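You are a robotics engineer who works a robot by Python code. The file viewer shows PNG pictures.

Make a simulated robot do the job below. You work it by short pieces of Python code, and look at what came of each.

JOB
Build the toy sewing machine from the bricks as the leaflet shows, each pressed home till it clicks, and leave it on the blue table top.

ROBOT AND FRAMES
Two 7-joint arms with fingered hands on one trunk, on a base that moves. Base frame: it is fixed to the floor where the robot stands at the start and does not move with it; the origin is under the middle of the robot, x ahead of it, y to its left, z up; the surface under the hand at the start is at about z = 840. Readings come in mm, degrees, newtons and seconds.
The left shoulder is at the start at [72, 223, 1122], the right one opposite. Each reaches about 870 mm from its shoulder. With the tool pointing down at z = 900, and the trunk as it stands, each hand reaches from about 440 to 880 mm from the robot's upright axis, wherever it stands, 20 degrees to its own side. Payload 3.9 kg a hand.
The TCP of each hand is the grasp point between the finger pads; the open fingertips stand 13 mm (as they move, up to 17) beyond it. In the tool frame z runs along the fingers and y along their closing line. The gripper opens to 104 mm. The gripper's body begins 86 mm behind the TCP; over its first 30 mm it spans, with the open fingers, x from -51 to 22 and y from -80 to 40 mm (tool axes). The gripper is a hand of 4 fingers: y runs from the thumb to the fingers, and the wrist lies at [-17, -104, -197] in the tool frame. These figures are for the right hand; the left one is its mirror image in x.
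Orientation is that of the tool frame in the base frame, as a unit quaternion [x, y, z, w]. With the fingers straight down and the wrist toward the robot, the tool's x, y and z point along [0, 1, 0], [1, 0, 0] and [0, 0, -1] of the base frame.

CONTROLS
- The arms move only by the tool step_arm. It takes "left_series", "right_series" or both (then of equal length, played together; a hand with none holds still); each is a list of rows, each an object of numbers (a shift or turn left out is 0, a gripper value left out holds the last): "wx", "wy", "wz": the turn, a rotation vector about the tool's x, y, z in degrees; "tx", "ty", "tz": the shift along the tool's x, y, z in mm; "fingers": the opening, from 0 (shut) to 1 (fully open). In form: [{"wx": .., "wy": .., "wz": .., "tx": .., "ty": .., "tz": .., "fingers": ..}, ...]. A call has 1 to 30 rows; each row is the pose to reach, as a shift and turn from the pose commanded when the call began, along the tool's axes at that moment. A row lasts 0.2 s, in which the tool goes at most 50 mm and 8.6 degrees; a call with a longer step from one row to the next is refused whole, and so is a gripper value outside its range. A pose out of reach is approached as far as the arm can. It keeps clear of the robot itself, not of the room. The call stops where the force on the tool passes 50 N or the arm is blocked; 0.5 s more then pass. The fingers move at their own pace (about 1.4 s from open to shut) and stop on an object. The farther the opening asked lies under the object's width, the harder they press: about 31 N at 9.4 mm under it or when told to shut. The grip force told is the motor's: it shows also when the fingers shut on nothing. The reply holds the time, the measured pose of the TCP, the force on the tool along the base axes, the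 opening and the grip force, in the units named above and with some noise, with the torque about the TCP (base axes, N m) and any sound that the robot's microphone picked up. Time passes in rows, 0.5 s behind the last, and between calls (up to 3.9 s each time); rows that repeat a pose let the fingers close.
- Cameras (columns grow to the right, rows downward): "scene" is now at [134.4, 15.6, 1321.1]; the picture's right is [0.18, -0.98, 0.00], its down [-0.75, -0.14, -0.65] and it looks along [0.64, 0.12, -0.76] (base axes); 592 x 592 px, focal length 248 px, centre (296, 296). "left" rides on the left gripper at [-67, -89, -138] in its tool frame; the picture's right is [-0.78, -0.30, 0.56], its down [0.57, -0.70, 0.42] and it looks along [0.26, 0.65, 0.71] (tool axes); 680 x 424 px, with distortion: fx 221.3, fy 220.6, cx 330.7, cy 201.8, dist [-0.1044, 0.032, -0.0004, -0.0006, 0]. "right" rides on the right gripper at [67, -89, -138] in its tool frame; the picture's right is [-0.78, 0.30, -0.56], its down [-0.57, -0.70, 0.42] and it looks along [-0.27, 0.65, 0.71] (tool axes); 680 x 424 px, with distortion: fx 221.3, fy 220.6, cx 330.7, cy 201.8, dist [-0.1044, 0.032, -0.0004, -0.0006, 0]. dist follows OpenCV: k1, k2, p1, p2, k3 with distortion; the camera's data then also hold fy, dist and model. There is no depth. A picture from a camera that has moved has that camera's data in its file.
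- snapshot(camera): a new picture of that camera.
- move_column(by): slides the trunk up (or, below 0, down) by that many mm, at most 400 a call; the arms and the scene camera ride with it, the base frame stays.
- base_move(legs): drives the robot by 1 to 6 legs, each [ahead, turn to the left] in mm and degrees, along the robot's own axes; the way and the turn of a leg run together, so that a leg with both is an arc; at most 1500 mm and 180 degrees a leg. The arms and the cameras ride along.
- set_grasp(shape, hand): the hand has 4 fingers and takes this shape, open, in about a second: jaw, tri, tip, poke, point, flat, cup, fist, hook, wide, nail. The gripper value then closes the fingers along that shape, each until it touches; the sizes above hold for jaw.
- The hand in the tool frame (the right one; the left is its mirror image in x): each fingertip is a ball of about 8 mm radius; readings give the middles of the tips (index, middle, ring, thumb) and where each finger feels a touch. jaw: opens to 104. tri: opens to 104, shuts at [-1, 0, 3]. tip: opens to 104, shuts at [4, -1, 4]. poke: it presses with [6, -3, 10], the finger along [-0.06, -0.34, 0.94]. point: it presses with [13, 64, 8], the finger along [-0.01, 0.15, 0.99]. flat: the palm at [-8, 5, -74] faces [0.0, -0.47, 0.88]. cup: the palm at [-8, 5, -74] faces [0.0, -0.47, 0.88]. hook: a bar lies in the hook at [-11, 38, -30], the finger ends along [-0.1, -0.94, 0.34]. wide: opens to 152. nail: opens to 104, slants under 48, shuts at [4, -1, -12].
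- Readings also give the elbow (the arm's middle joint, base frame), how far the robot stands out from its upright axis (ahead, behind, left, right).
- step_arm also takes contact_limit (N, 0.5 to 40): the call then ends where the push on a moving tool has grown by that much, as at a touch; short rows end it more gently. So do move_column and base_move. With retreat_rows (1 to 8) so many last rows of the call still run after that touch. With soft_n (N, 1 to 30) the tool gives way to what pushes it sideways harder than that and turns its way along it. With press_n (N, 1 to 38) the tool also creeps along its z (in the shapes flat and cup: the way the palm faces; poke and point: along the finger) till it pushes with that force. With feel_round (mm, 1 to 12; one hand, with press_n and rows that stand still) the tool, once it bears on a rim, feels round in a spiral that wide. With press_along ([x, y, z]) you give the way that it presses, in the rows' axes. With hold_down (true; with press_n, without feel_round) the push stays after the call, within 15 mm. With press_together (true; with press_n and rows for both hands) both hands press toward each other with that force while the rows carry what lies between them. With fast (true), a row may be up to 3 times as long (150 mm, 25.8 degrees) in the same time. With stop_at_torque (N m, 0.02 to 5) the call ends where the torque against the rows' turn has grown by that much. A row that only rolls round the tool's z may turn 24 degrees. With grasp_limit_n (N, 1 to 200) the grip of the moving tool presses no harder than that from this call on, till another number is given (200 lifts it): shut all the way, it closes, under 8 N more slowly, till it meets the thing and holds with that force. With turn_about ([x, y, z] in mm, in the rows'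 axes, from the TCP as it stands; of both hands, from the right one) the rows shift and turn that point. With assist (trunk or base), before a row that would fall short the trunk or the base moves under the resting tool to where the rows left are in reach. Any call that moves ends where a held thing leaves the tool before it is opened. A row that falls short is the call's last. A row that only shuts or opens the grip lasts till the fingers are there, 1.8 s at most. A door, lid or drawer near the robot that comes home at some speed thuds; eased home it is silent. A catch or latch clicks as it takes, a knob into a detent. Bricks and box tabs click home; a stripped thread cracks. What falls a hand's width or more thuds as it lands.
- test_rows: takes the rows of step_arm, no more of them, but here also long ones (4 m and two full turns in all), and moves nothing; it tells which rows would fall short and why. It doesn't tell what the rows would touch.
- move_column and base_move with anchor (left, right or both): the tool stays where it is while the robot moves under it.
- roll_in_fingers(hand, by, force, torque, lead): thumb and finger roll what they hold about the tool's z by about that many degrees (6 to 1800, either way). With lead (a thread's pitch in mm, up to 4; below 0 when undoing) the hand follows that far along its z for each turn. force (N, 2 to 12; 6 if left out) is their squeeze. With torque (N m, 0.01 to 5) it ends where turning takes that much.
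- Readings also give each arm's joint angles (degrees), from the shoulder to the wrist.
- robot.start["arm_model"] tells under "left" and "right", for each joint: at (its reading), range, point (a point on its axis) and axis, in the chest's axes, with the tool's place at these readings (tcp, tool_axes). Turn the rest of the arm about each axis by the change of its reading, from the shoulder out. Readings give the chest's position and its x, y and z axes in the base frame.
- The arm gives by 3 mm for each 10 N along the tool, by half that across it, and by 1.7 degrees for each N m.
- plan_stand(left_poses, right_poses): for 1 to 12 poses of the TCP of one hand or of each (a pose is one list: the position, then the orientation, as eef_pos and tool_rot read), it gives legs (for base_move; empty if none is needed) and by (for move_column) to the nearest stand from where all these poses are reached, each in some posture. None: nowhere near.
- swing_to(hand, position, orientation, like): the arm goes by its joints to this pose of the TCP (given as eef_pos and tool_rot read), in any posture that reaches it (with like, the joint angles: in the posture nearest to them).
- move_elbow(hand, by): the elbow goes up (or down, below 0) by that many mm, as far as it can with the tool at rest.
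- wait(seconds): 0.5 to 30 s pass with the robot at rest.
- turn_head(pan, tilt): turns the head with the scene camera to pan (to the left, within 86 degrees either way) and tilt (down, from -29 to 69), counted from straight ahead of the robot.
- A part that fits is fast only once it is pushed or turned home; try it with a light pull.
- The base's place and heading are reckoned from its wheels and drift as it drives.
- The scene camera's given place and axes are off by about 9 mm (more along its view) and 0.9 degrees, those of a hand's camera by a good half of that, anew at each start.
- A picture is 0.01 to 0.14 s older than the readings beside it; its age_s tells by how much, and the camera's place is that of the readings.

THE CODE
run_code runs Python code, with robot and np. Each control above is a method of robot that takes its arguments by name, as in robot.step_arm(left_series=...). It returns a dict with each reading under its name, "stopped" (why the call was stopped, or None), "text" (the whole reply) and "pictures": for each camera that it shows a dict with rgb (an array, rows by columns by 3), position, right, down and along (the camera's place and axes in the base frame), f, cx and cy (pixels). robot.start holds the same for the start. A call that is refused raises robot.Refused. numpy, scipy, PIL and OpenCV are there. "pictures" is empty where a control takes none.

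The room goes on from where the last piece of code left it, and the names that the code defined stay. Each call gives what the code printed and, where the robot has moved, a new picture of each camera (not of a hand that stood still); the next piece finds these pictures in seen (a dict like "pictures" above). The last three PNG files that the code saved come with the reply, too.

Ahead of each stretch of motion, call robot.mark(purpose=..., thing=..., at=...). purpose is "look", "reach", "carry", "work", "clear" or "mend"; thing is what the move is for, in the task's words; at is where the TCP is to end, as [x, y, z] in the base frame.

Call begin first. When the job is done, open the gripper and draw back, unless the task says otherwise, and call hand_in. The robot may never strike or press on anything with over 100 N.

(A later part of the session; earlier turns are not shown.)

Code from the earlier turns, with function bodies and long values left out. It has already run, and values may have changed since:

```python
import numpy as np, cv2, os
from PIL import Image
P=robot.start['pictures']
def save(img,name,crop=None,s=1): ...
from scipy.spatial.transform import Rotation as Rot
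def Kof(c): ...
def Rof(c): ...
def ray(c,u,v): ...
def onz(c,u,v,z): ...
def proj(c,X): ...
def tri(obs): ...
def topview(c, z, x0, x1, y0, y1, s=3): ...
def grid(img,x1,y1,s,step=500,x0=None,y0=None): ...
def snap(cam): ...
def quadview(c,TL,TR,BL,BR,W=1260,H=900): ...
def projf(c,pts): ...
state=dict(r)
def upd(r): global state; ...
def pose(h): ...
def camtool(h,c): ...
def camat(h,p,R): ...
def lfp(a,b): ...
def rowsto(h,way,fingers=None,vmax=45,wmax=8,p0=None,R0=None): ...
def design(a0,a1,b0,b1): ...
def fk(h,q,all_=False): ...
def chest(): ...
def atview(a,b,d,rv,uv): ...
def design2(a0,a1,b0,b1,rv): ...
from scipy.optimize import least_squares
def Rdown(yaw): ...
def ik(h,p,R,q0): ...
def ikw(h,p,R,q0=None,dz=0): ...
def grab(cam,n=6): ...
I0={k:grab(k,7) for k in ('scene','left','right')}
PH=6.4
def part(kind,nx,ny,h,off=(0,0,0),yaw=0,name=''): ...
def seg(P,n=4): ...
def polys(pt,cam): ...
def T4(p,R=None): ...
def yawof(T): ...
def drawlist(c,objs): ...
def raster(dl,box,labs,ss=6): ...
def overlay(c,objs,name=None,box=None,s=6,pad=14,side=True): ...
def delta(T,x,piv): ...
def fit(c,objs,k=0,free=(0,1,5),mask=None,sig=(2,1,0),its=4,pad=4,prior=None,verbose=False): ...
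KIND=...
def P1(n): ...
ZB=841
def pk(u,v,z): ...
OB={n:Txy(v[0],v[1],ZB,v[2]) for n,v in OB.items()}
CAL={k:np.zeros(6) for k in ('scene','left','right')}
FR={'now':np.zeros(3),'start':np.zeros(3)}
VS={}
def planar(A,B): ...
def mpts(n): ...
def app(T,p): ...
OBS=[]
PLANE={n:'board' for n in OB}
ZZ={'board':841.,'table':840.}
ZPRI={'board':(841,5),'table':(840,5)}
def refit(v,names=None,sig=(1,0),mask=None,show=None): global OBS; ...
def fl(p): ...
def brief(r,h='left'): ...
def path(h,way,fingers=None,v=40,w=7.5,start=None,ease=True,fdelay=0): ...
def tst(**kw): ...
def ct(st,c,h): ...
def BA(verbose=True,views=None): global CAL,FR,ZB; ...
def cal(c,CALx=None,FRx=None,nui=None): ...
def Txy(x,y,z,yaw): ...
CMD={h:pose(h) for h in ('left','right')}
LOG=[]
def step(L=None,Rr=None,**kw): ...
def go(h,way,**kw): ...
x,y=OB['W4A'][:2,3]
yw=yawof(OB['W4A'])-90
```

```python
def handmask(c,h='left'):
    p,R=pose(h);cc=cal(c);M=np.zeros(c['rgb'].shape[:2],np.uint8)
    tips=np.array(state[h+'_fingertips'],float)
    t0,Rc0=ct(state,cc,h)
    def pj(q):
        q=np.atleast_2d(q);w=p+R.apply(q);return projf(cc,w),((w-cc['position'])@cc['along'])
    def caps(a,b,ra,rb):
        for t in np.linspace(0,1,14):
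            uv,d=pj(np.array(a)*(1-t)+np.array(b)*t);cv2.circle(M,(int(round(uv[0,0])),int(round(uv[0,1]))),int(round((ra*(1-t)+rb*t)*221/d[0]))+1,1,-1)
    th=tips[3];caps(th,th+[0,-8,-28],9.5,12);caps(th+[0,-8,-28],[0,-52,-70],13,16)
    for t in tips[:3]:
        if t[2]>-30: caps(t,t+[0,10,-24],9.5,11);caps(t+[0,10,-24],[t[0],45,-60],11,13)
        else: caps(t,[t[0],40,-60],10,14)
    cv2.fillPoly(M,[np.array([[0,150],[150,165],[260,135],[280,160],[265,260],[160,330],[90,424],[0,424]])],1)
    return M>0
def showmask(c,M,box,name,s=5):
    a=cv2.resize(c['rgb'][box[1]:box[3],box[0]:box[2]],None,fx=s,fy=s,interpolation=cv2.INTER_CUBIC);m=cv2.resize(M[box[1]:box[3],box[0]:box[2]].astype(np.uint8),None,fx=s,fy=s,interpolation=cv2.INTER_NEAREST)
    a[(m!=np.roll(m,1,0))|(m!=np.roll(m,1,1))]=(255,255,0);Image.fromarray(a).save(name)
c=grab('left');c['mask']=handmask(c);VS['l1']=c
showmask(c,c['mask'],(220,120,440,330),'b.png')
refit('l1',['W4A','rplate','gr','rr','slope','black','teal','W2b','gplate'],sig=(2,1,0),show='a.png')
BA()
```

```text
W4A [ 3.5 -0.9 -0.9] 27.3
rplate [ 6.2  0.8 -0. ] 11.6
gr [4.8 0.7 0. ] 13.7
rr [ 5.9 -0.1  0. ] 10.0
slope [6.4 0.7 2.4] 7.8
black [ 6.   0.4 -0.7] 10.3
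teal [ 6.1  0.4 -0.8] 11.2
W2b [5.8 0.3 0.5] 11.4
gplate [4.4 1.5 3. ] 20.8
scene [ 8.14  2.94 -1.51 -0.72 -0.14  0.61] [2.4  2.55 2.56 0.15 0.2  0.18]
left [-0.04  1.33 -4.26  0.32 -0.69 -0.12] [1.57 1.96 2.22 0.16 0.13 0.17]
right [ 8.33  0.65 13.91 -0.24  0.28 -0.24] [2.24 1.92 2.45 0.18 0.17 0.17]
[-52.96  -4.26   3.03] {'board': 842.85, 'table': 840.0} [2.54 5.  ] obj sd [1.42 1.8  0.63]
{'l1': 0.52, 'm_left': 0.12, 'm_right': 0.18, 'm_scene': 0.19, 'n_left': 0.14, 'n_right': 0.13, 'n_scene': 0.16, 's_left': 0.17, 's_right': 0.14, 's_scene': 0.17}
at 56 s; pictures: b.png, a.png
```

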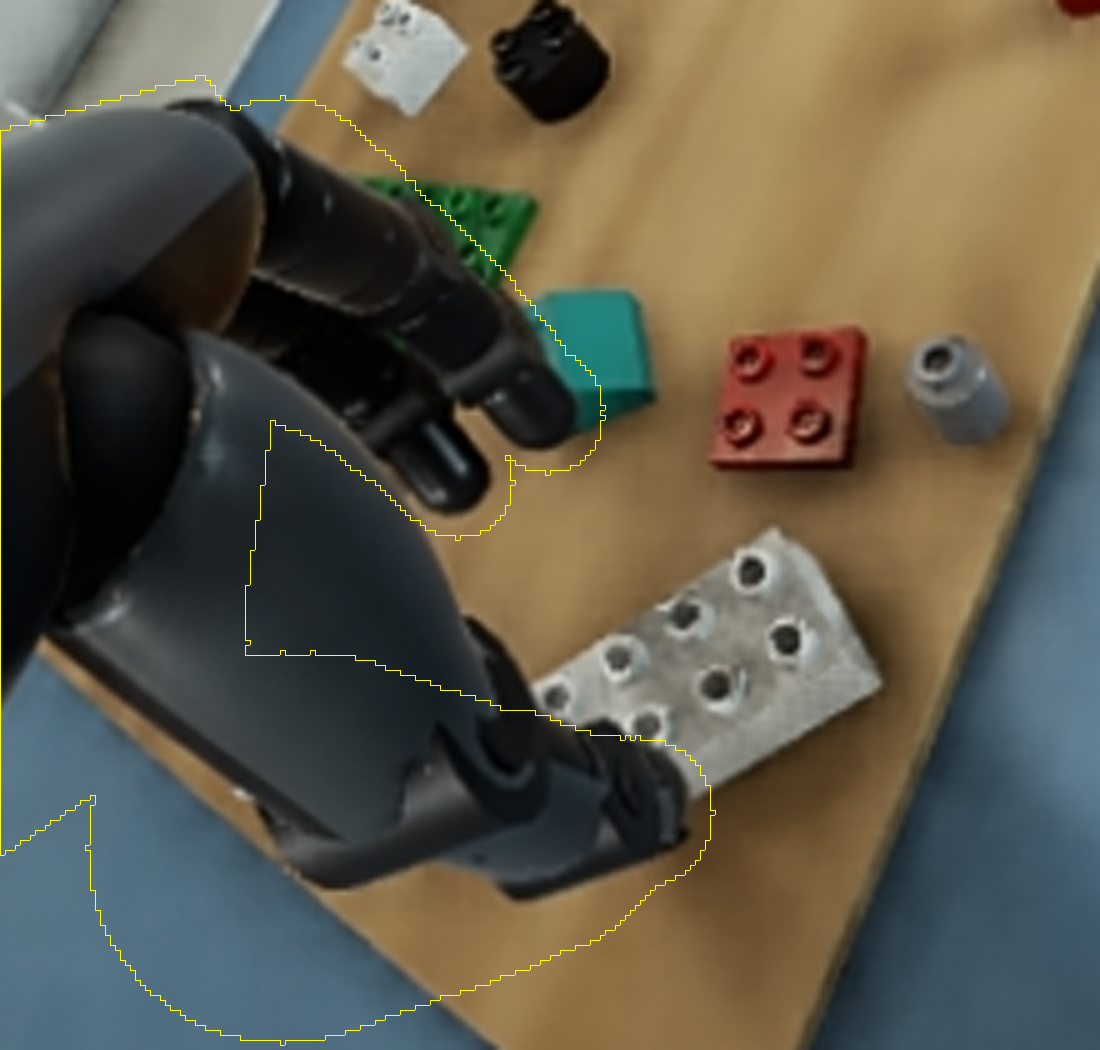

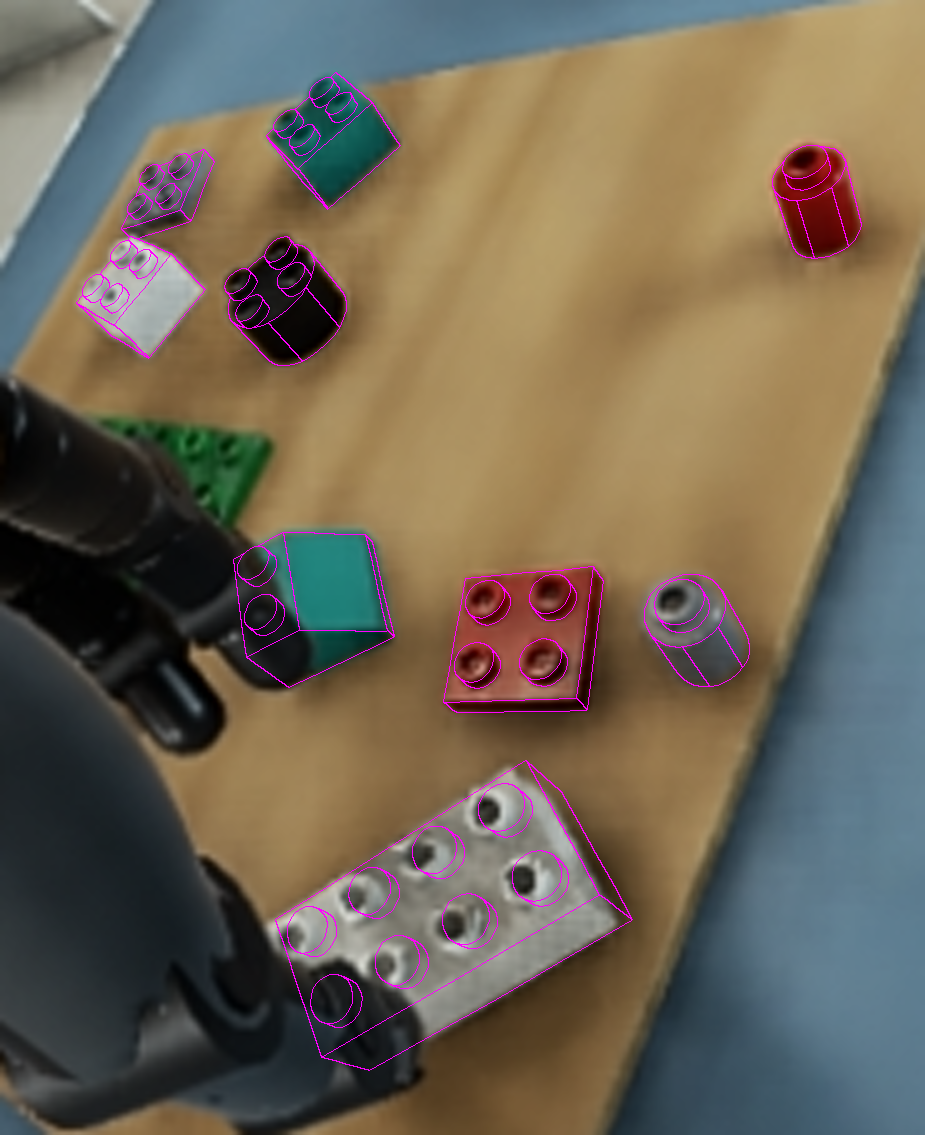

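```python
NOM={'left':(np.array([-67,-88.9,-137.2]),np.array([[-0.7759,-0.2955,0.5573],[0.5719,-0.7016,0.425],[0.2655,0.6486,0.7134]])),
     'right':(np.array([67,-88.9,-137.2]),np.array([[-0.7759,0.2955,-0.5573],[-0.5719,-0.7016,0.425],[-0.2655,0.6486,0.7134]]))}
def toolcam(c,h='left'):
    """the calibrated camera in the tool frame"""
    t,Rc=NOM[h];d=dict(c);d.update(position=t,right=Rc[0],down=Rc[1],along=Rc[2],frame='now');d.pop('nui',None);return cal(d)
def handmask(c,h='left',m=2):
    tc=toolcam(c,h);M=np.zeros(c['rgb'].shape[:2],np.uint8);tips=np.array(state[h+'_fingertips'],float)
    def line(a,ra,b,rb):
        for t in np.linspace(0,1,16):
            q=np.array(a)*(1-t)+np.array(b)*t;cv2.circle(M,(int(round(q[0]*4)),int(round(q[1]*4))),int(round((ra*(1-t)+rb*t+m)*4)),1,-1,8,2)
    uv=projf(tc,tips);th=uv[3];d=th-np.array([345,281.])
    line(th,13,np.array([322,280])+d*.9,21);line(np.array([312,262])+d*.85,19,np.array([285,268])+d*.6,31);line(np.array([290,250])+d*.6,29,np.array([262,228])+d*.2,38)
    for i in range(3):
        if tips[i,2]>-30:
            k=uv[i]+[-17,-19];line(uv[i],8,k,11);line(k,11,[268-8*i,156+12*i],15)
    cv2.fillPoly(M,[np.array([[0,150],[150,165],[260,138],[280,160],[265,260],[160,330],[90,424],[0,424]])],1)
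    return M>0
c['mask']=handmask(c)
refit('l1',['W4A','rplate','gr','rr','slope','black','teal','W2b','gplate'],sig=(1,0),show='a.png')
BA()
c['mask']=handmask(c);showmask(c,c['mask'],(220,120,440,330),'b.png')
print(projf(toolcam(c),np.array(state['left_fingertips'])));print(OB['W4A'][:3,3],yawof(OB['W4A']))
```

```text
W4A [0.8 1.4 0.2] 21.3
rplate [ 0.7  0.4 -0.1] 11.6
gr [0.9 0.  0. ] 9.9
rr [ 0.1 -0.2  0. ] 10.0
slope [0.8 0.2 2.5] 11.1
black [ 0.4 -0.1 -0.7] 10.3
teal [ 0.2 -0.  -1.2] 11.3
W2b [ 0.2 -0.4  0.4] 11.4
gplate [-1.9  1.3  3. ] 21.1
scene [ 7.41  1.63 -1.12 -0.68 -0.21  0.53] [2.36 2.53 2.55 0.15 0.19 0.18]
left [ 0.17  1.95 -3.23  0.12 -0.65 -0.1 ] [1.57 1.95 2.2  0.16 0.12 0.17]
right [ 8.4  -0.09 14.02 -0.19  0.19 -0.29] [2.25 1.91 2.44 0.18 0.17 0.17]
[-53.03  -4.15   3.  ] {'board': 843.2, 'table': 840.0} [2.53 5.  ] obj sd [1.42 1.8  0.63]
{'l1': 0.25, 'm_left': 0.11, 'm_right': 0.18, 'm_scene': 0.18, 'n_left': 0.14, 'n_right': 0.14, 'n_scene': 0.17, 's_left': 0.12, 's_right': 0.14, 's_scene': 0.16}
[[325.5 205. ]
 [308.  217.5]
 [246.9 250.4]
 [341.8 284.4]]
[354.4 255.9 843.2] 49.66281584924609
at 56 s; pictures: a.png, b.png
```

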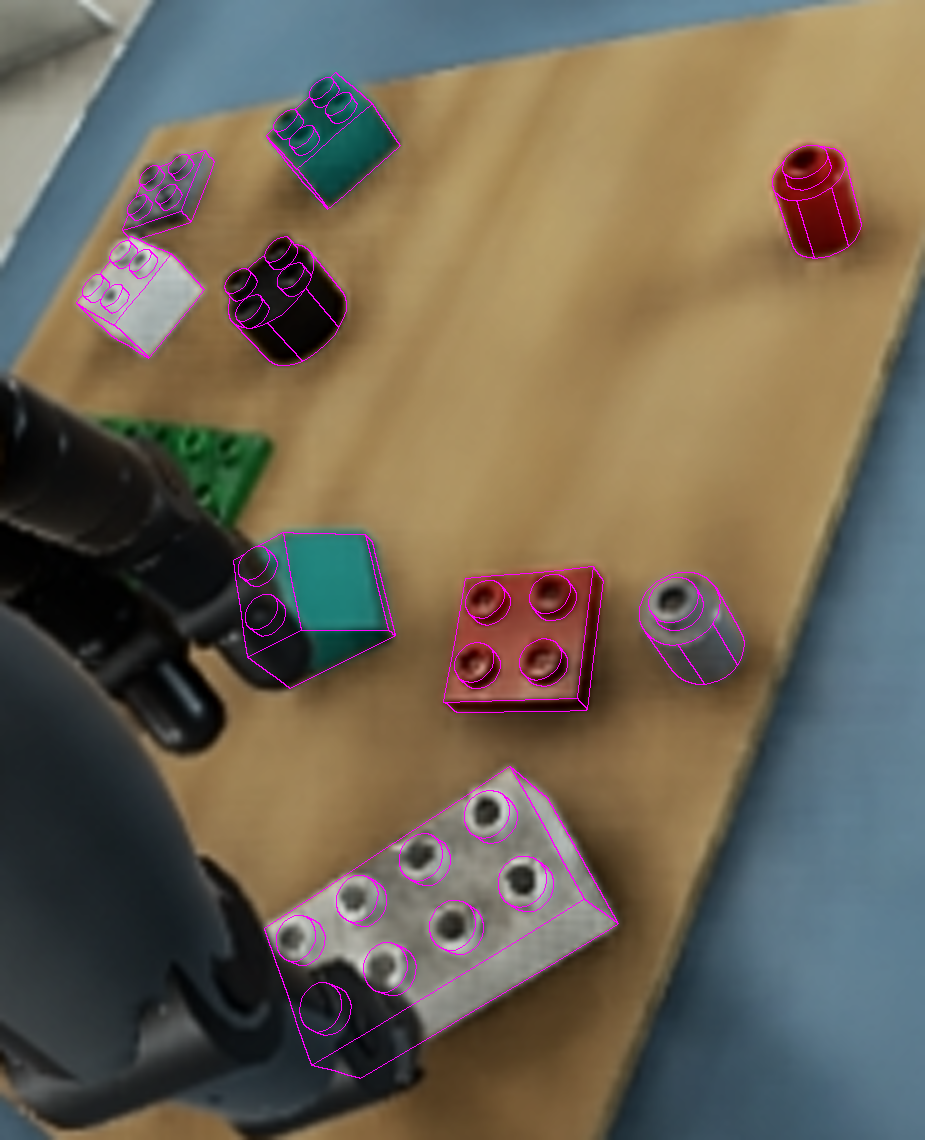

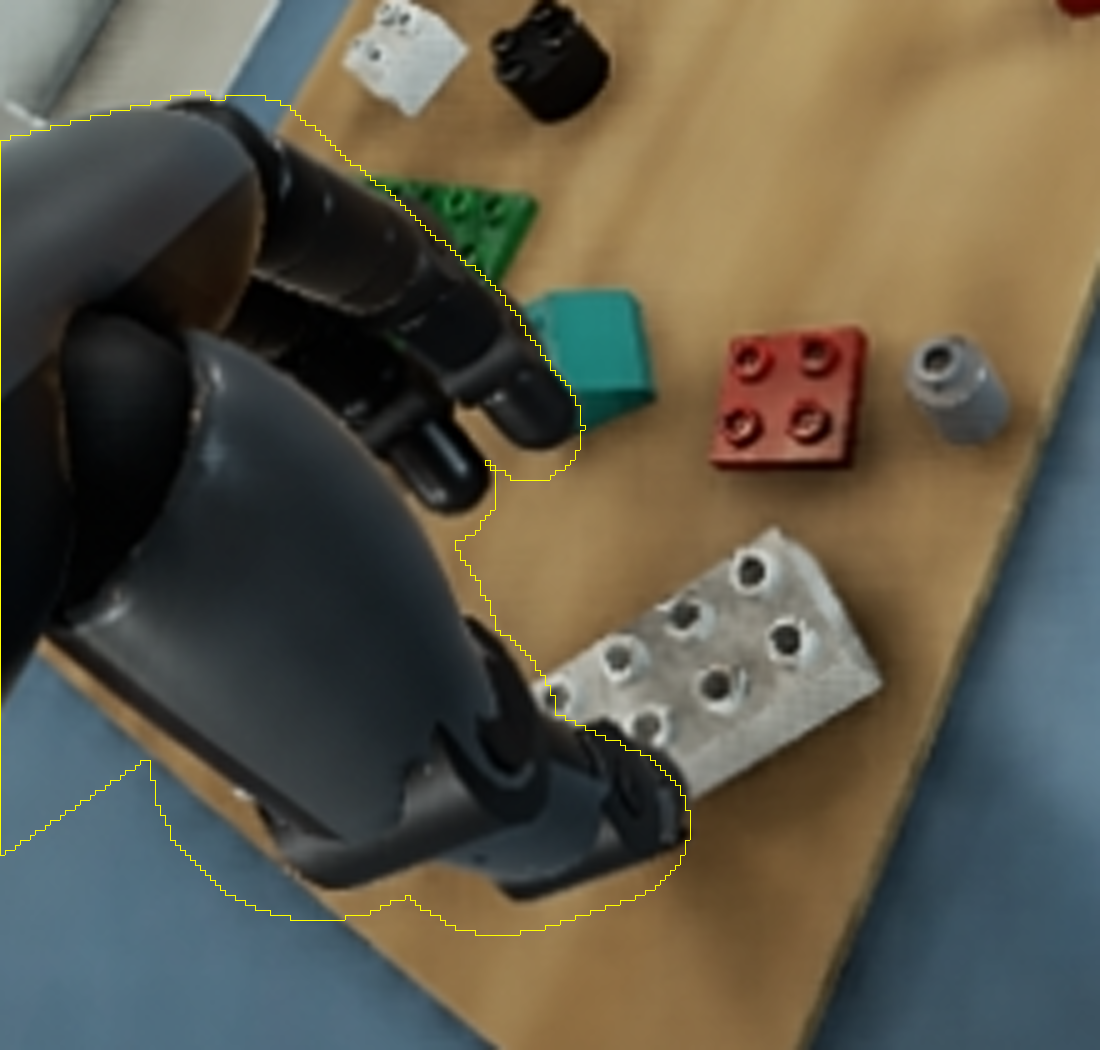

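```python
def score(sets):
    t=0
    for v,n in sets:
        T,info=fit(cal(VS[v]),[(P1(n),OB[n])],free=(0,1,2) if n in('gr','rr') else (0,1,2,5),sig=(0,),mask=VS[v].get('mask'),its=3);t+=np.log(info['rms'])
    return round(float(np.exp(t/len(sets))),2)
sets=[('l1','W4A'),('l1','rplate'),('l1','rr'),('l1','black'),('l1','teal'),('m_right','plate'),('m_right','teal'),('m_right','W2b'),('s_right','slope'),('s_right','W8'),('s_left','W4A')]
for nm,vals in [('SH',[3.0,3.6,4.2,4.8]),('SR',[4.4,4.7,5.0]),('SI',[2.4,2.8,3.2]),('BH',[18.4,19.2,20]),('PH',[5.6,6.4,7.2,9.6])]:
    old=globals()[nm];res=[]
    K0=dict(KIND)
    for v in vals:
        globals()[nm]=v
        if nm in('BH','PH'):KIND={k:(a,b,c_,v if h_==old else h_) for k,(a,b,c_,h_) in K0.items()}
        res.append(score(sets))
    KIND=K0;globals()[nm]=old;print(nm,vals,res)
save(c['rgb'],'a.png',(290,175,345,235),16)
```

```text
SH [3.0, 3.6, 4.2, 4.8] [12.12, 11.42, 11.19, 11.23]
SR [4.4, 4.7, 5.0] [11.41, 11.37, 11.6]
SI [2.4, 2.8, 3.2] [11.63, 11.17, 11.68]
BH [18.4, 19.2, 20] [11.7, 11.42, 11.59]
PH [5.6, 6.4, 7.2, 9.6] [11.59, 11.42, 11.39, 12.27]
at 56 s; pictures: a.png
```

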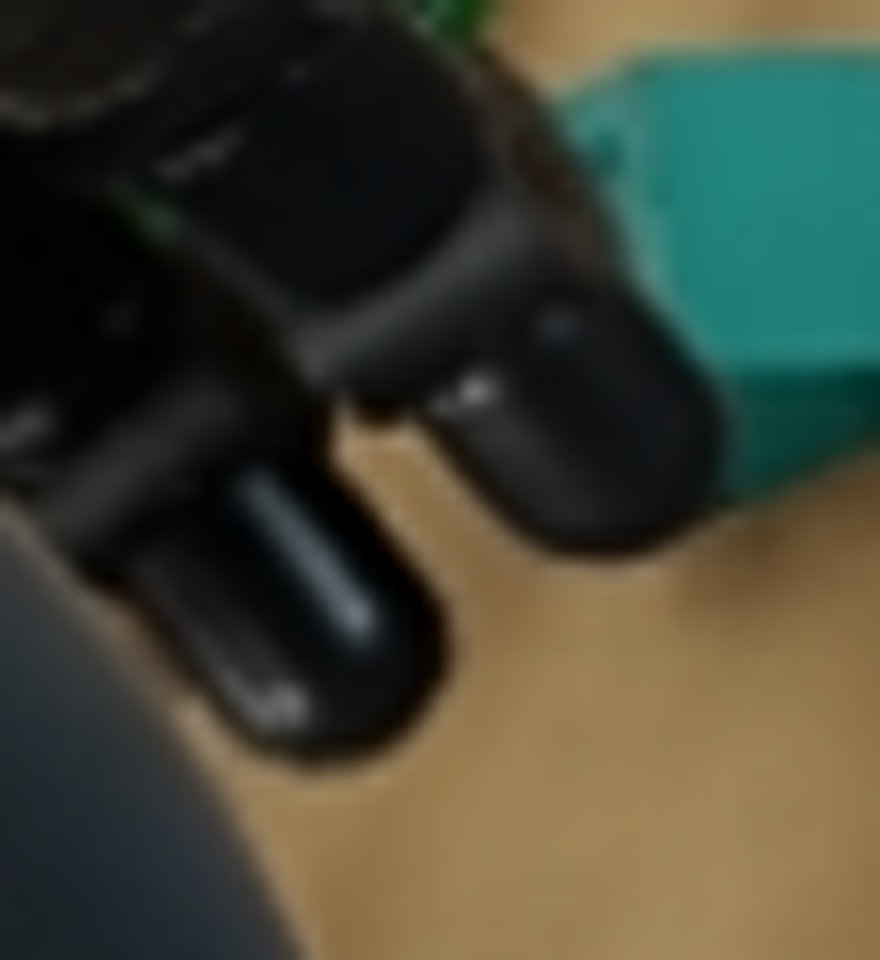

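```python
SH=4.5;SR=4.7;SI=2.8
TIPOBS=[('left',np.array([[-9.9,35.9,4.4],[10.8,35.8,3.8]]),np.array([[327.3,202.0],[309.8,215.1]]))]
def BA(verbose=True,views=None):
    global CAL,FR,ZB
    obs=[o for o in OBS if views is None or o[0] in views]
    names=sorted({o[1] for o in obs});cams=list(CAL);zs=list(ZZ);vs=sorted({o[0] for o in obs})
    x0=np.concatenate([CAL[k] for k in cams]+[FR['start'],[ZZ[z] for z in zs]]+[[OB[n][0,3],OB[n][1,3],yawof(OB[n])] for n in names]+[VS[v].get('nui',np.zeros(6)) for v in vs])
    b=21+len(zs);bn=b+3*len(names)
    def un(x):
        C={k:x[6*i:6*i+6] for i,k in enumerate(cams)};F={'now':np.zeros(3),'start':x[18:21]};Z={z:x[21+i] for i,z in enumerate(zs)}
        O={n:Txy(x[b+3*i],x[b+3*i+1],Z[PLANE[n]],x[b+3*i+2]) for i,n in enumerate(names)};return C,F,Z,O,{v:x[bn+6*i:bn+6*i+6] for i,v in enumerate(vs)}
    byv={v:[o for o in obs if o[0]==v] for v in vs}
    UV={v:np.concatenate([o[3] for o in byv[v]]) for v in vs};SG={v:np.concatenate([np.full(len(o[2]),0.25*np.sqrt(len(o[2])/1.5)) for o in byv[v]]) for v in vs}
    def f(x,det=False):
        C,F,Z,O,N=un(x);R_=[]
        for v in vs:
            c=cal(VS[v],C,F,N[v]);e=projf(c,np.concatenate([app(O[o[1]],o[2]) for o in byv[v]]))-UV[v]
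            R_.append(e.ravel() if det else (e/SG[v][:,None]).ravel())
        for h,tp,uv in TIPOBS:
            t,Rc=NOM[h];d=dict(I0[h]);d.update(position=t,right=Rc[0],down=Rc[1],along=Rc[2]);R_.append((projf(cal(d,C,F,np.zeros(6)),tp)-uv).ravel()/1.0)
        if det:return R_
        for k in cams:R_.append(C[k]/(np.array([6,6,9,.7,.7,.7]) if k=='scene' else np.array([3.5,3.5,5,.5,.5,.5])))
        for v in vs:R_.append(N[v]/np.array([.7,.7,.7,.08,.08,.08]))
        R_.append([(Z[z]-ZPRI[z][0])/ZPRI[z][1] for z in zs]);R_.append((x[b:bn]-x0[b:bn])/300)
        return np.concatenate(R_)
    o=least_squares(f,x0,loss='soft_l1',f_scale=2.,x_scale='jac',max_nfev=25)
    CAL,FR,Z,O,N=un(o.x);ZZ.update(Z);OB.update(O);ZB=ZZ['board']
    for v in vs:VS[v]['nui']=N[v]
    sd=np.sqrt(np.diag(np.linalg.inv(o.jac.T@o.jac)))
    if verbose:
        with np.printoptions(precision=2):
            for i,k in enumerate(cams):print(k,CAL[k],sd[6*i:6*i+6])
            print(FR['start'],{k:round(float(v),2) for k,v in ZZ.items()},sd[21:23],'obj sd',sd[b:b+3])
            R_=f(o.x,True);print({v:round(float(np.sqrt(np.mean(r_**2))),2) for v,r_ in zip(vs,R_)},'tips',R_[len(vs):])
for v in VS:refit(v)
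BA()
x,y=OB['W4A'][:2,3];yw=yawof(OB['W4A'])-90;print(x,y,yw,ZB)
R=Rdown(yw);p=np.array([x,y,0])-R.apply([0.4,-0.3,0])
robot.mark(purpose="reach",thing="first white 2x4 brick",at=fl([p[0],p[1],ZB+18]))
r=step(go('left',[((p[0],p[1],890),R),((p[0],p[1],ZB+21),R)],v=22))
r=step(go('left',[((p[0],p[1],ZB+6),R)],v=1.5,ease=False),contact_limit=2.5)
```

```text
scene [ 5.12  2.17 -0.05 -0.78 -0.13  0.57] [2.12 2.05 2.01 0.15 0.18 0.16]
left [-0.85  4.2  -3.39  0.13 -0.53 -0.  ] [0.66 0.79 1.82 0.15 0.1  0.14]
right [ 5.77 -1.87 13.14 -0.25  0.24 -0.27] [1.19 1.31 2.13 0.17 0.16 0.16]
[-52.62  -4.14   2.99] {'board': 843.93, 'table': 840.0} [1.52 5.  ] obj sd [1.38 0.85 0.62]
{'l1': 0.25, 'm_left': 0.11, 'm_right': 0.15, 'm_scene': 0.17, 'n_left': 0.12, 'n_right': 0.12, 'n_scene': 0.15, 's_left': 0.12, 's_right': 0.14, 's_scene': 0.14} tips [array([-0.19,  0.47, -0.27, -0.15])]
354.09821293302105 258.6290911929312 -40.258145102798274 843.9296127861103
stopped: None | t 57.1 | pos [354.9 257.3 865.5] yaw -40.31 tilt -0.10 0.21 | F [0.8, -0.3, 0.3] M [0.02, -0.01, 0.0] | open 56.3 0.0
   tips [[-9.9, 35.9, 4.4], [10.8, 35.8, 3.8], [30.5, -6.9, -53.1], [0.6, -36.5, 2.1]] q [-8.6, 54.4, -31.7, 135.4, 32.5, -54.6, 8.6]
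   >> left joints allow a turn about the tool's z of: [220.0, -120.0]
   meas-cmd [ 0.8 -0.8  0.6]
stopped: stopped in row 6 (left hand): the force on the tool changed by as much as was asked; the commanded pose now lies on the row's line, as far along as the tool got | t 58.7 | pos [353.2 256.7 862.1] yaw -40.31 tilt -0.10 0.21 | F [0.3, -0.6, 0.3] M [0.04, -0.01, 0.0] | open 56.4 0.1
   tips [[-9.9, 35.9, 4.4], [10.8, 35.8, 3.8], [30.5, -6.9, -53.1], [0.2, -37.6, 3.3]] q [-8.7, 54.1, -32.1, 134.7, 32.0, -54.1, 8.4]
   >> left_touch: [-, -, -, [-4.1, -41.7, 12.6]]
   >> left joints allow a turn about the tool's z of: [260.0, -120.0]
   >> stopped in row 6 (left hand): the force on the tool changed by as much as was asked; the commanded pose now lies on the row's line, as far along as the tool got
   meas-cmd [0. 0. 0.]
at 59 s; pictures: scene, left
```

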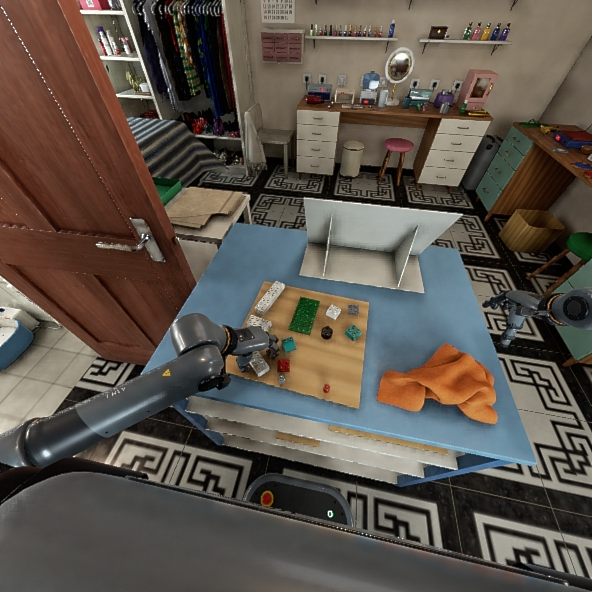

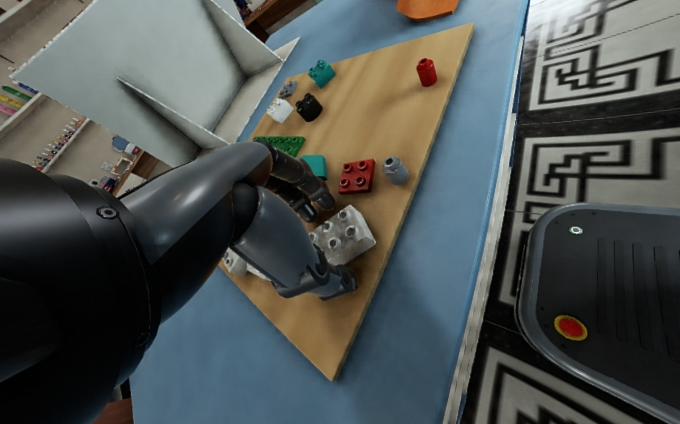

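```python
c=grab('left');c['mask']=handmask(c);VS['l2']=c;print(c['position'],ct(state,c,'left')[0])
refit('l2',['W4A','rplate','gr','rr','black','teal','W2b'],sig=(1,0),show='a.png')
BA()
save(c['rgb'],'b.png',(270,170,420,320),8)
T,info=fit(toolcam(c),[(P1('W4A'),np.linalg.inv(T4(*pose('left')))@OB['W4A'])],free=(0,1,2,5),mask=c['mask'],sig=(1,0));print(T[:3,3],yawof(T),info)
```

```text
[243.9 263.  997.1] [ -66.1  -86.9 -135.2]
W4A [ 0.9  0.3 -0.4] 17.1
rplate [1.2 0.2 0.3] 9.5
gr [1.1 0.1 0. ] 9.2
rr [ 1.3 -0.6  0. ] 9.3
black [ 1.8 -0.6 -1. ] 11.5
teal [ 2.2 -1.1 -1.3] 11.8
W2b [ 2.2 -0.7  1.1] 14.6
scene [ 5.61  1.73  0.61 -0.77 -0.08  0.62] [2.04 1.99 1.81 0.14 0.17 0.15]
left [-0.72  3.91 -3.    0.2  -0.5   0.03] [0.63 0.74 1.66 0.14 0.09 0.13]
right [ 5.72 -2.12 13.89 -0.31  0.29 -0.24] [1.09 1.23 1.98 0.16 0.16 0.15]
[-52.46  -4.17   2.99] {'board': 843.69, 'table': 840.0} [1.41 5.  ] obj sd [1.22 0.77 0.61]
{'l1': 0.25, 'l2': 0.12, 'm_left': 0.11, 'm_right': 0.15, 'm_scene': 0.17, 'n_left': 0.12, 'n_right': 0.12, 'n_scene': 0.15, 's_left': 0.12, 's_right': 0.14, 's_scene': 0.14} tips [array([-0.23,  0.54, -0.34, -0.08])]
[ 2.2 -1.1 17.6] 0.4602466775424469 {'rms': 17.29536254402824, 'sd': array([0.1, 0.1, 0.2, 0.1]), 'moved': array([-0.2, -0.8, -0.8,  0. ,  0. ,  0.4])}
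at 59 s; pictures: a.png, b.png
```

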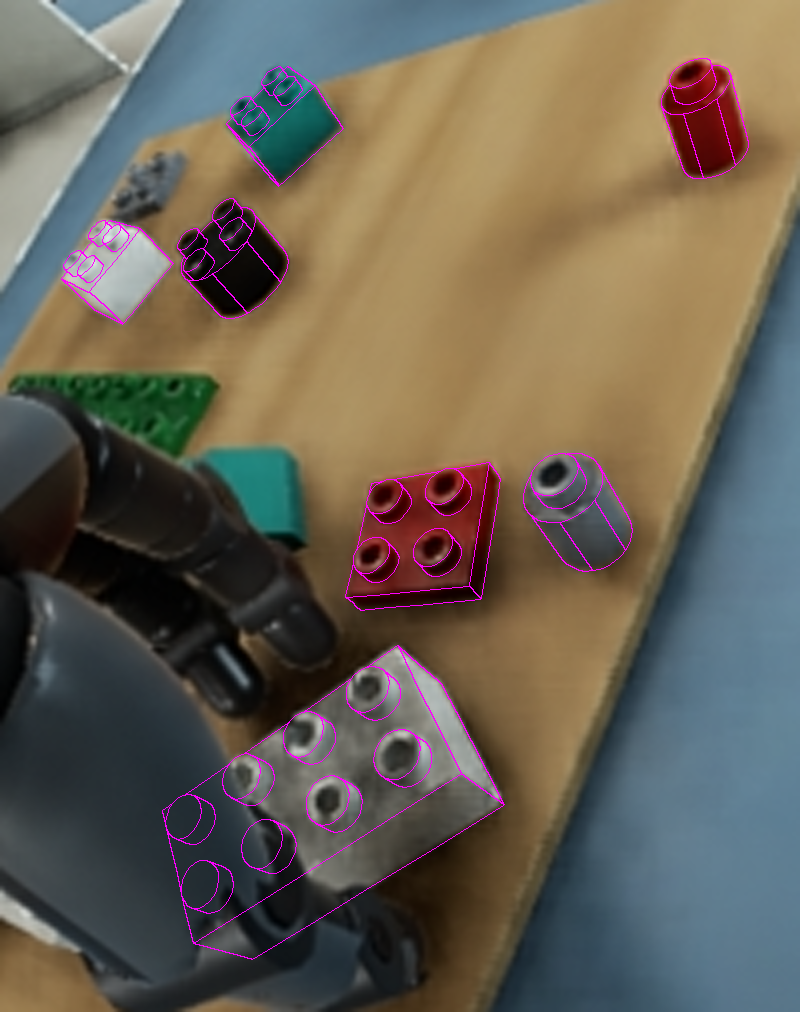

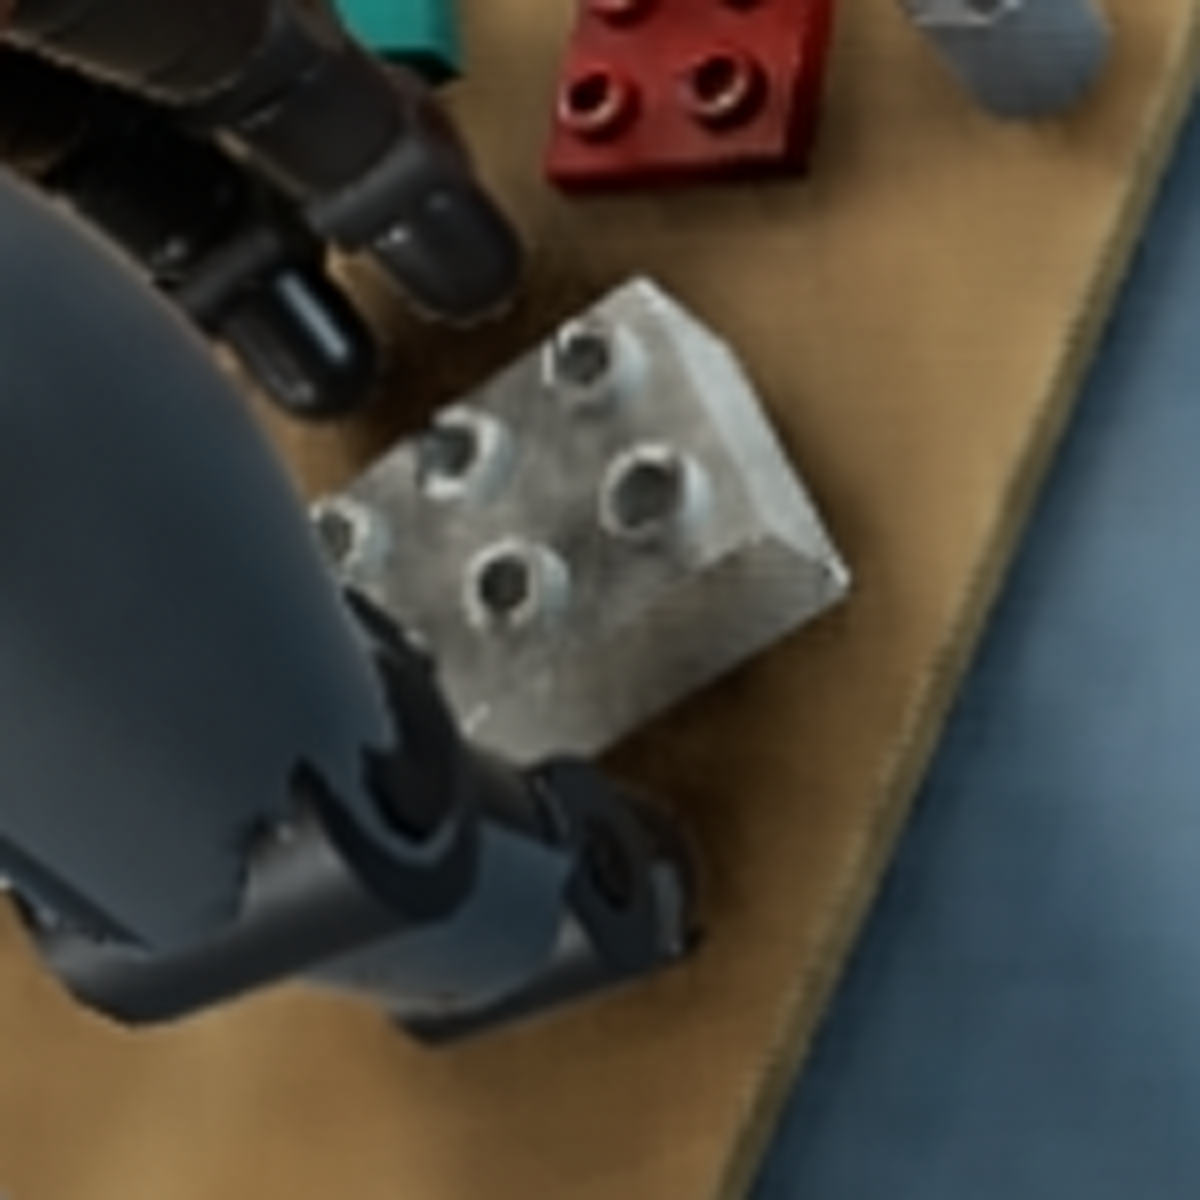

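```python
CMD['left']=(np.array([p[0],p[1],861.0]),R)
TILT=Rot.from_rotvec([np.radians(2.5),0,0])
pp=CMD['left'][0]+R.apply([1.5,-0.7,-4]);RR=R*Rot.from_rotvec([0,0,np.radians(.3)])*TILT
rows=go('left',[(pp,RR)],fingers=48/104)
rows+=[dict(rows[-1],fingers=0.0)]*4
r=step(rows)
c=grab('left');c['mask']=handmask(c)
def intool(Tw): return np.linalg.inv(T4(*CMD['left']))@Tw
def angs(T):
    M=T[:3,:3]@np.diag([1,-1,-1.]);return Rot.from_matrix(M).as_rotvec(degrees=True)
def fitheld(c,n,T0,free=(0,1,2,3,4,5),prior=(2,2,2,2,2,3),show='a.png',others=[],sig=(1,0)):
    tc=toolcam(c);T,info=fit(tc,[(P1(n),T0)]+others,free=free,mask=c['mask'],sig=sig,prior=prior,its=5)
    with np.printoptions(precision=2):print('held',n,T[:3,3],angs(T),'sd',info['sd'],round(info['rms'],1))
    if show:overlay(tc,[(P1(n),T)],show,s=8)
    return T
T0=intool(OB['W4A']);print(T0[:3,3],angs(T0))
TH=fitheld(c,'W4A',T0)
```

```text
stopped: None | t 60.5 | pos [355.1 260.2 864.4] yaw -40.31 tilt -0.02 -2.41 | F [-0.1, -0.3, 0.3] M [0.03, -0.03, -0.02] | open 27.2 31.1
   tips [[-8.6, 22.9, 4.0], [11.1, 24.5, 2.2], [29.8, -5.8, -61.7], [1.2, -18.9, 2.0]] q [-6.4, 54.4, -32.5, 134.9, 33.4, -57.8, 9.4]
   >> left_mean force: [0.08, 0.18, 0.02]
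   >> left_touch: [[-8.3, 18.0, 4.0], [11.0, 19.4, 2.9], -, [-0.4, -13.4, 2.4]]
   >> right_mean force: [-0.03, -0.03, -0.09]
   >> left joints allow a turn about the tool's z of: [220.0, -120.0]
   meas-cmd [ 0.6  0.5 -0.6]
[-0.7  1.7 21.3] [-2.5 -0.  -0.2]
held W4A [-1.02  4.45 17.9 ] [-5.44 -6.18  4.08] sd [0.08 0.26 0.39 0.45 0.35 0.33] 21.9
at 61 s; pictures: scene, left, a.png
```

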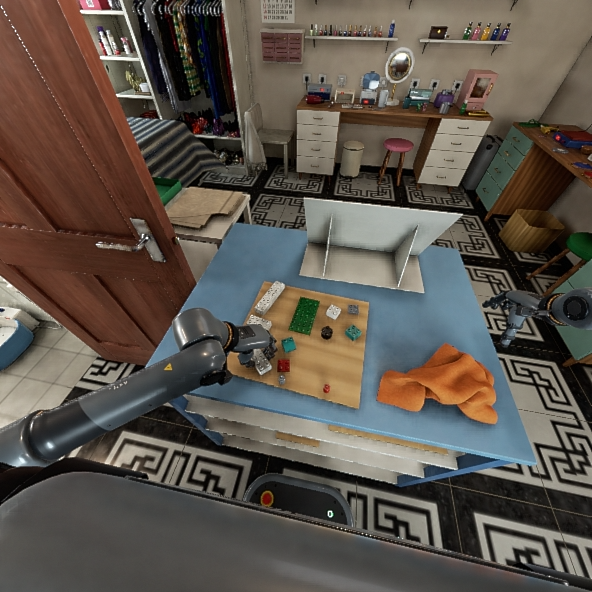

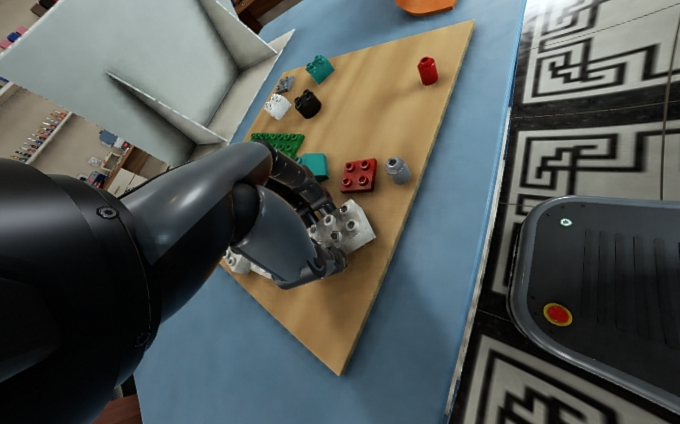

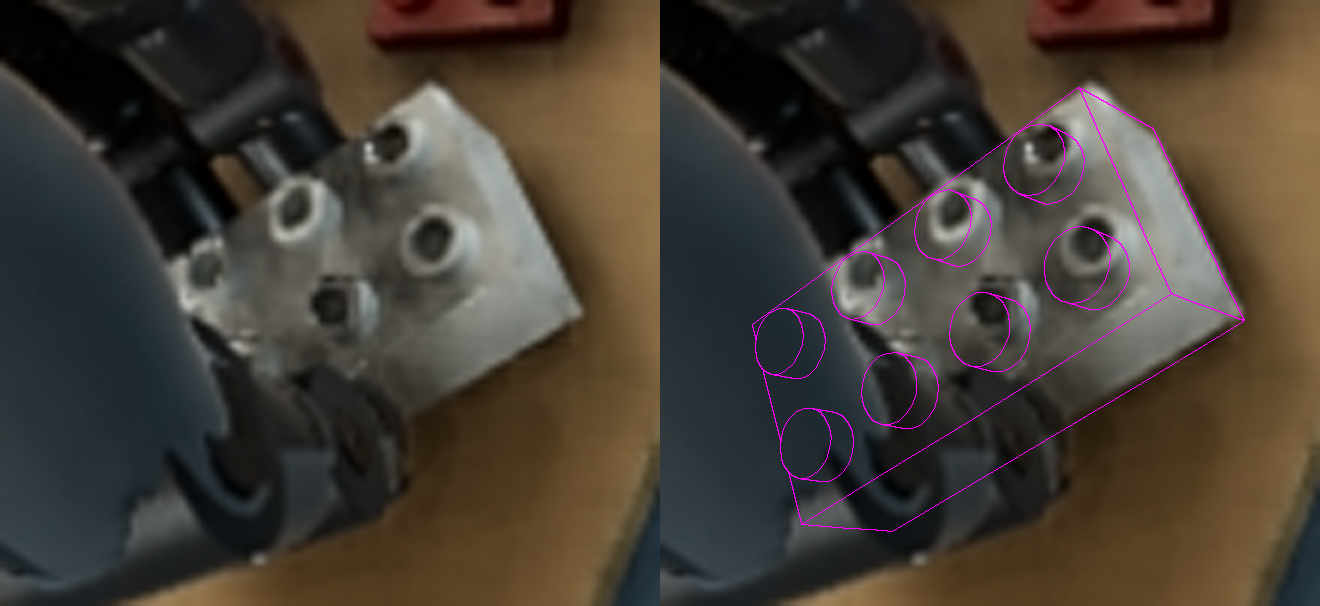

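```python
def fitms(c,objs,free,prior,mask,offs,sig=(0.7,0)):
    best=None
    for o in offs:
        L=list(objs);T0=objs[0][1];L[0]=(objs[0][0],delta(T0,np.array(o,float),T0[:3,3]))
        T,info=fit(c,L,free=free,mask=mask,sig=sig,prior=prior,its=5)
        if best is None or info['rms']<best[1]['rms']:best=(T,info)
    return best
def fitheld(c,n,T0,prior=(3,3,1.0,1.5,1.5,3),show='a.png',others=[],offs=None):
    tc=toolcam(c)
    offs=offs or [(a,b,0,0,0,0) for a in(-1.5,0,1.5) for b in (-1.5,0,1.5)]
    rnd=n in('gr','rr')
    T,info=fitms(tc,[(P1(n),T0)]+others,(0,1) if rnd else (0,1,5),prior,c['mask'],offs)
    with np.printoptions(precision=2):
        print('held3',n,T[:3,3],angs(T),round(info['rms'],1))
        T2,info=fit(tc,[(P1(n),T)]+others,free=(0,1,2,3,4) if rnd else (0,1,2,3,4,5),mask=c['mask'],sig=(0,),prior=prior,its=8)
        print('held6',n,T2[:3,3],angs(T2),'sd',info['sd'],round(info['rms'],1))
    if show:Image.fromarray(np.concatenate([overlay(tc,[(P1(n),T)],s=8,box=HB,side=False),overlay(tc,[(P1(n),T2)],s=8,box=HB,side=False)],1)).save(show)
    return T,T2
HB=(290,185,390,285)
T0[:3,3]=[-0.7,2.6,21.3]
TH3,TH=fitheld(c,'W4A',T0)
showmask(c,c['mask'],(270,170,400,300),'b.png',8)
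```

```text
held3 W4A [ 0.64  7.43 21.3 ] [-2.5  -0.05  1.72] 20.4
held6 W4A [ 0.44  6.37 20.6 ] [-0.96 -0.09  1.48] sd [0.09 0.19 0.26 0.29 0.22 0.27] 20.1
at 61 s; pictures: a.png, b.png
```

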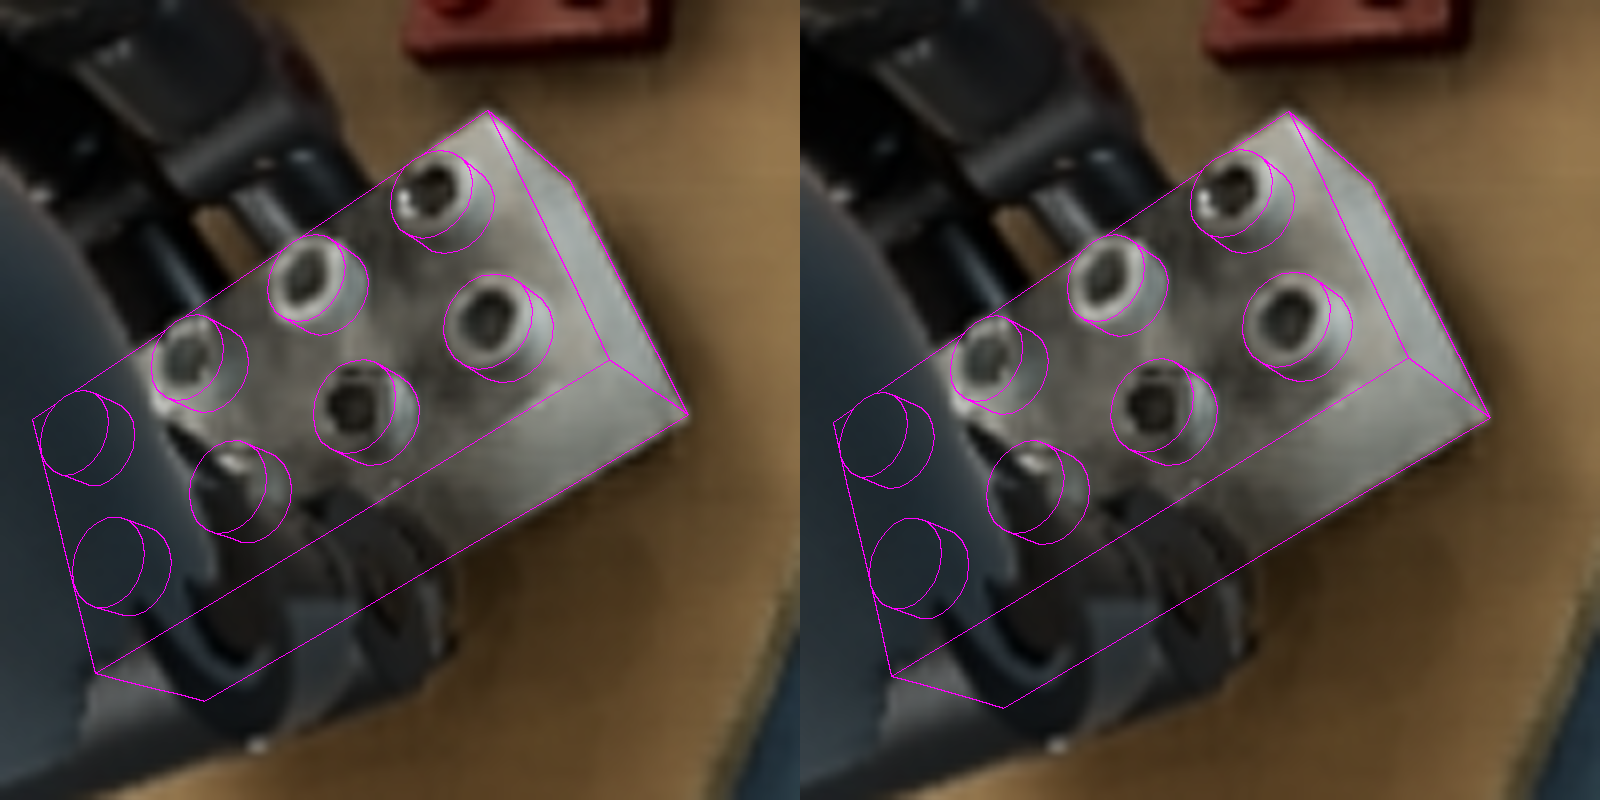

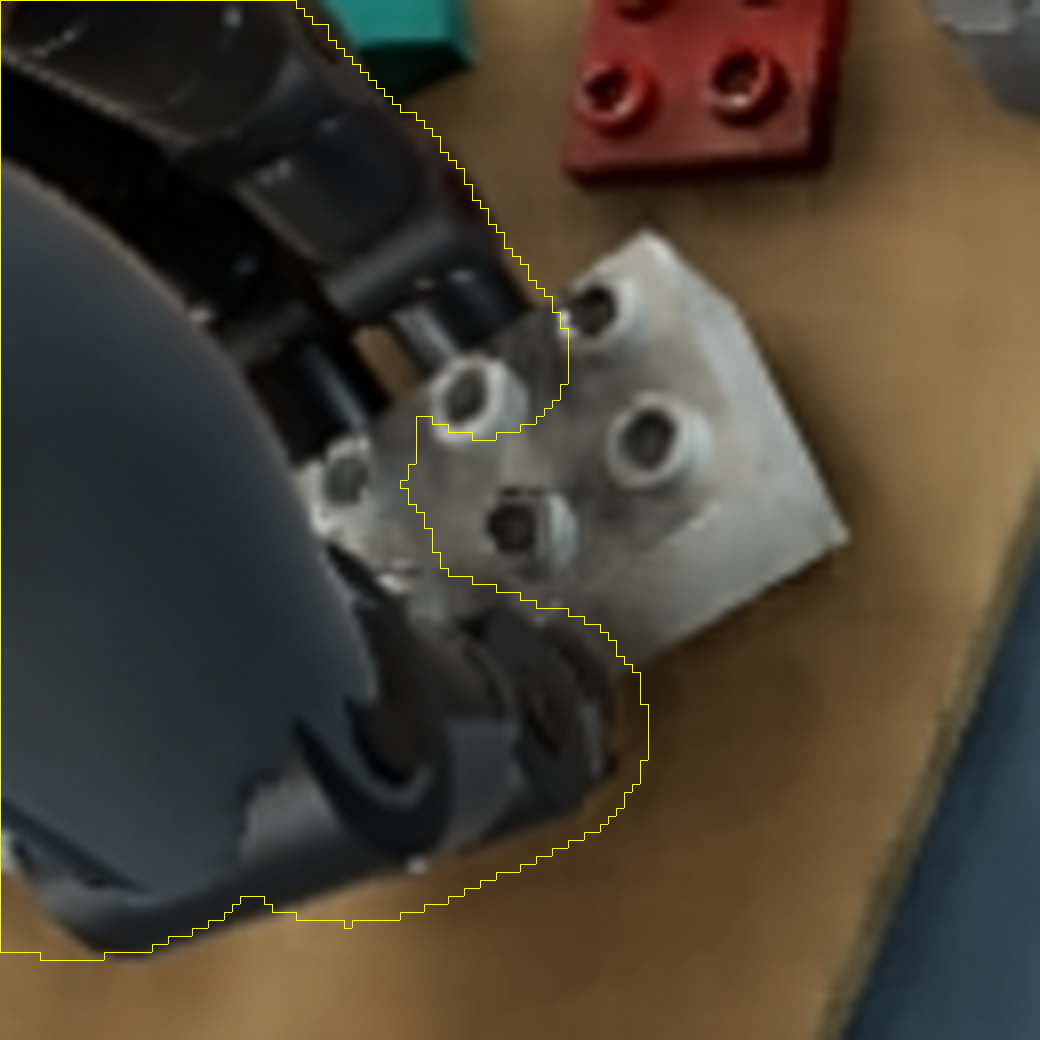

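```python
def toolfor(Tw,TH):
    T=Tw@np.linalg.inv(TH);return T[:3,3].copy(),Rot.from_matrix(T[:3,:3])
def up(pr,dz): return (pr[0]+[0,0,dz],pr[1])
def match(Tw,TH,yaw):
    """of the brick's symmetric targets take the one whose hand yaw is nearest to yaw"""
    best=None
    for a in (0,90,180,270):
        T=Tw@Txy(0,0,0,a);pr=toolfor(T,TH);y=pr[1].apply([0,1,0]);d=abs((np.degrees(np.arctan2(y[1],y[0]))-yaw+180)%360-180)
        if best is None or d<best[0]:best=(d,T)
    return best[1]
TH=TH3
Tt=match(OB['plate']@Txy(32,0,PH,0),TH,-93);tg=toolfor(Tt,TH);print(tg[0],yawof(Tt))
robot.mark(purpose="carry",thing="first white 2x4 brick to the green plate",at=fl(tg[0]))
p0_,R0_=CMD['left']
r=step(go('left',[(p0_+[0,0,32],R0_),(p0_+[25,-8,48],R0_),up(tg,36),up(tg,14)],v=32))
c=grab('left');c['mask']=handmask(c);VS['l3']=c
TH3,TH=fitheld(c,'W4A',TH3)
Tw=T4(*CMD['left'])@TH
overlay(cal(c),[(P1('plate'),OB['plate']),(P1('W4A'),Tw)]+[(P1(n),OB[n]) for n in ('slope','rplate','black','teal','gr','rr','W2a')],'b.png',side=False,box=(260,60,680,400));
```

```text
[567.6 175.6 871.7] -3.410561713179362
stopped: stopped in row 10 (left hand): the held thing left the tool; the commanded pose is now the measured one | t 62.8 | pos [526.6 193.1 909.4] yaw -81.06 tilt -0.15 -2.54 | F [0.0, 0.1, -0.4] M [-0.03, -0.05, -0.02] | open 4.0 0.1
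   tips [[-8.5, 12.6, 3.8], [10.9, 11.2, 4.0], [29.9, -7.9, -53.4], [-0.5, -7.7, 3.1]] q [40.8, 39.1, -41.2, 93.3, 77.9, -71.3, -40.3]
   >> left joints allow a turn about the tool's z of: [140.0, -150.0]
   >> heard: thud
   >> stopped in row 10 (left hand): the held thing left the tool; the commanded pose is now the measured one
   meas-cmd [0. 0. 0.]
held3 W4A [-0.14 13.52 21.3 ] [-2.5  -0.01  0.04] 13.5
held6 W4A [-0.53 15.42 22.02] [-1.51 -0.03  2.35] sd [0.29 0.7  0.65 0.9  0.85 0.81] 13.5
at 63 s; pictures: scene, left, a.png, b.png
```

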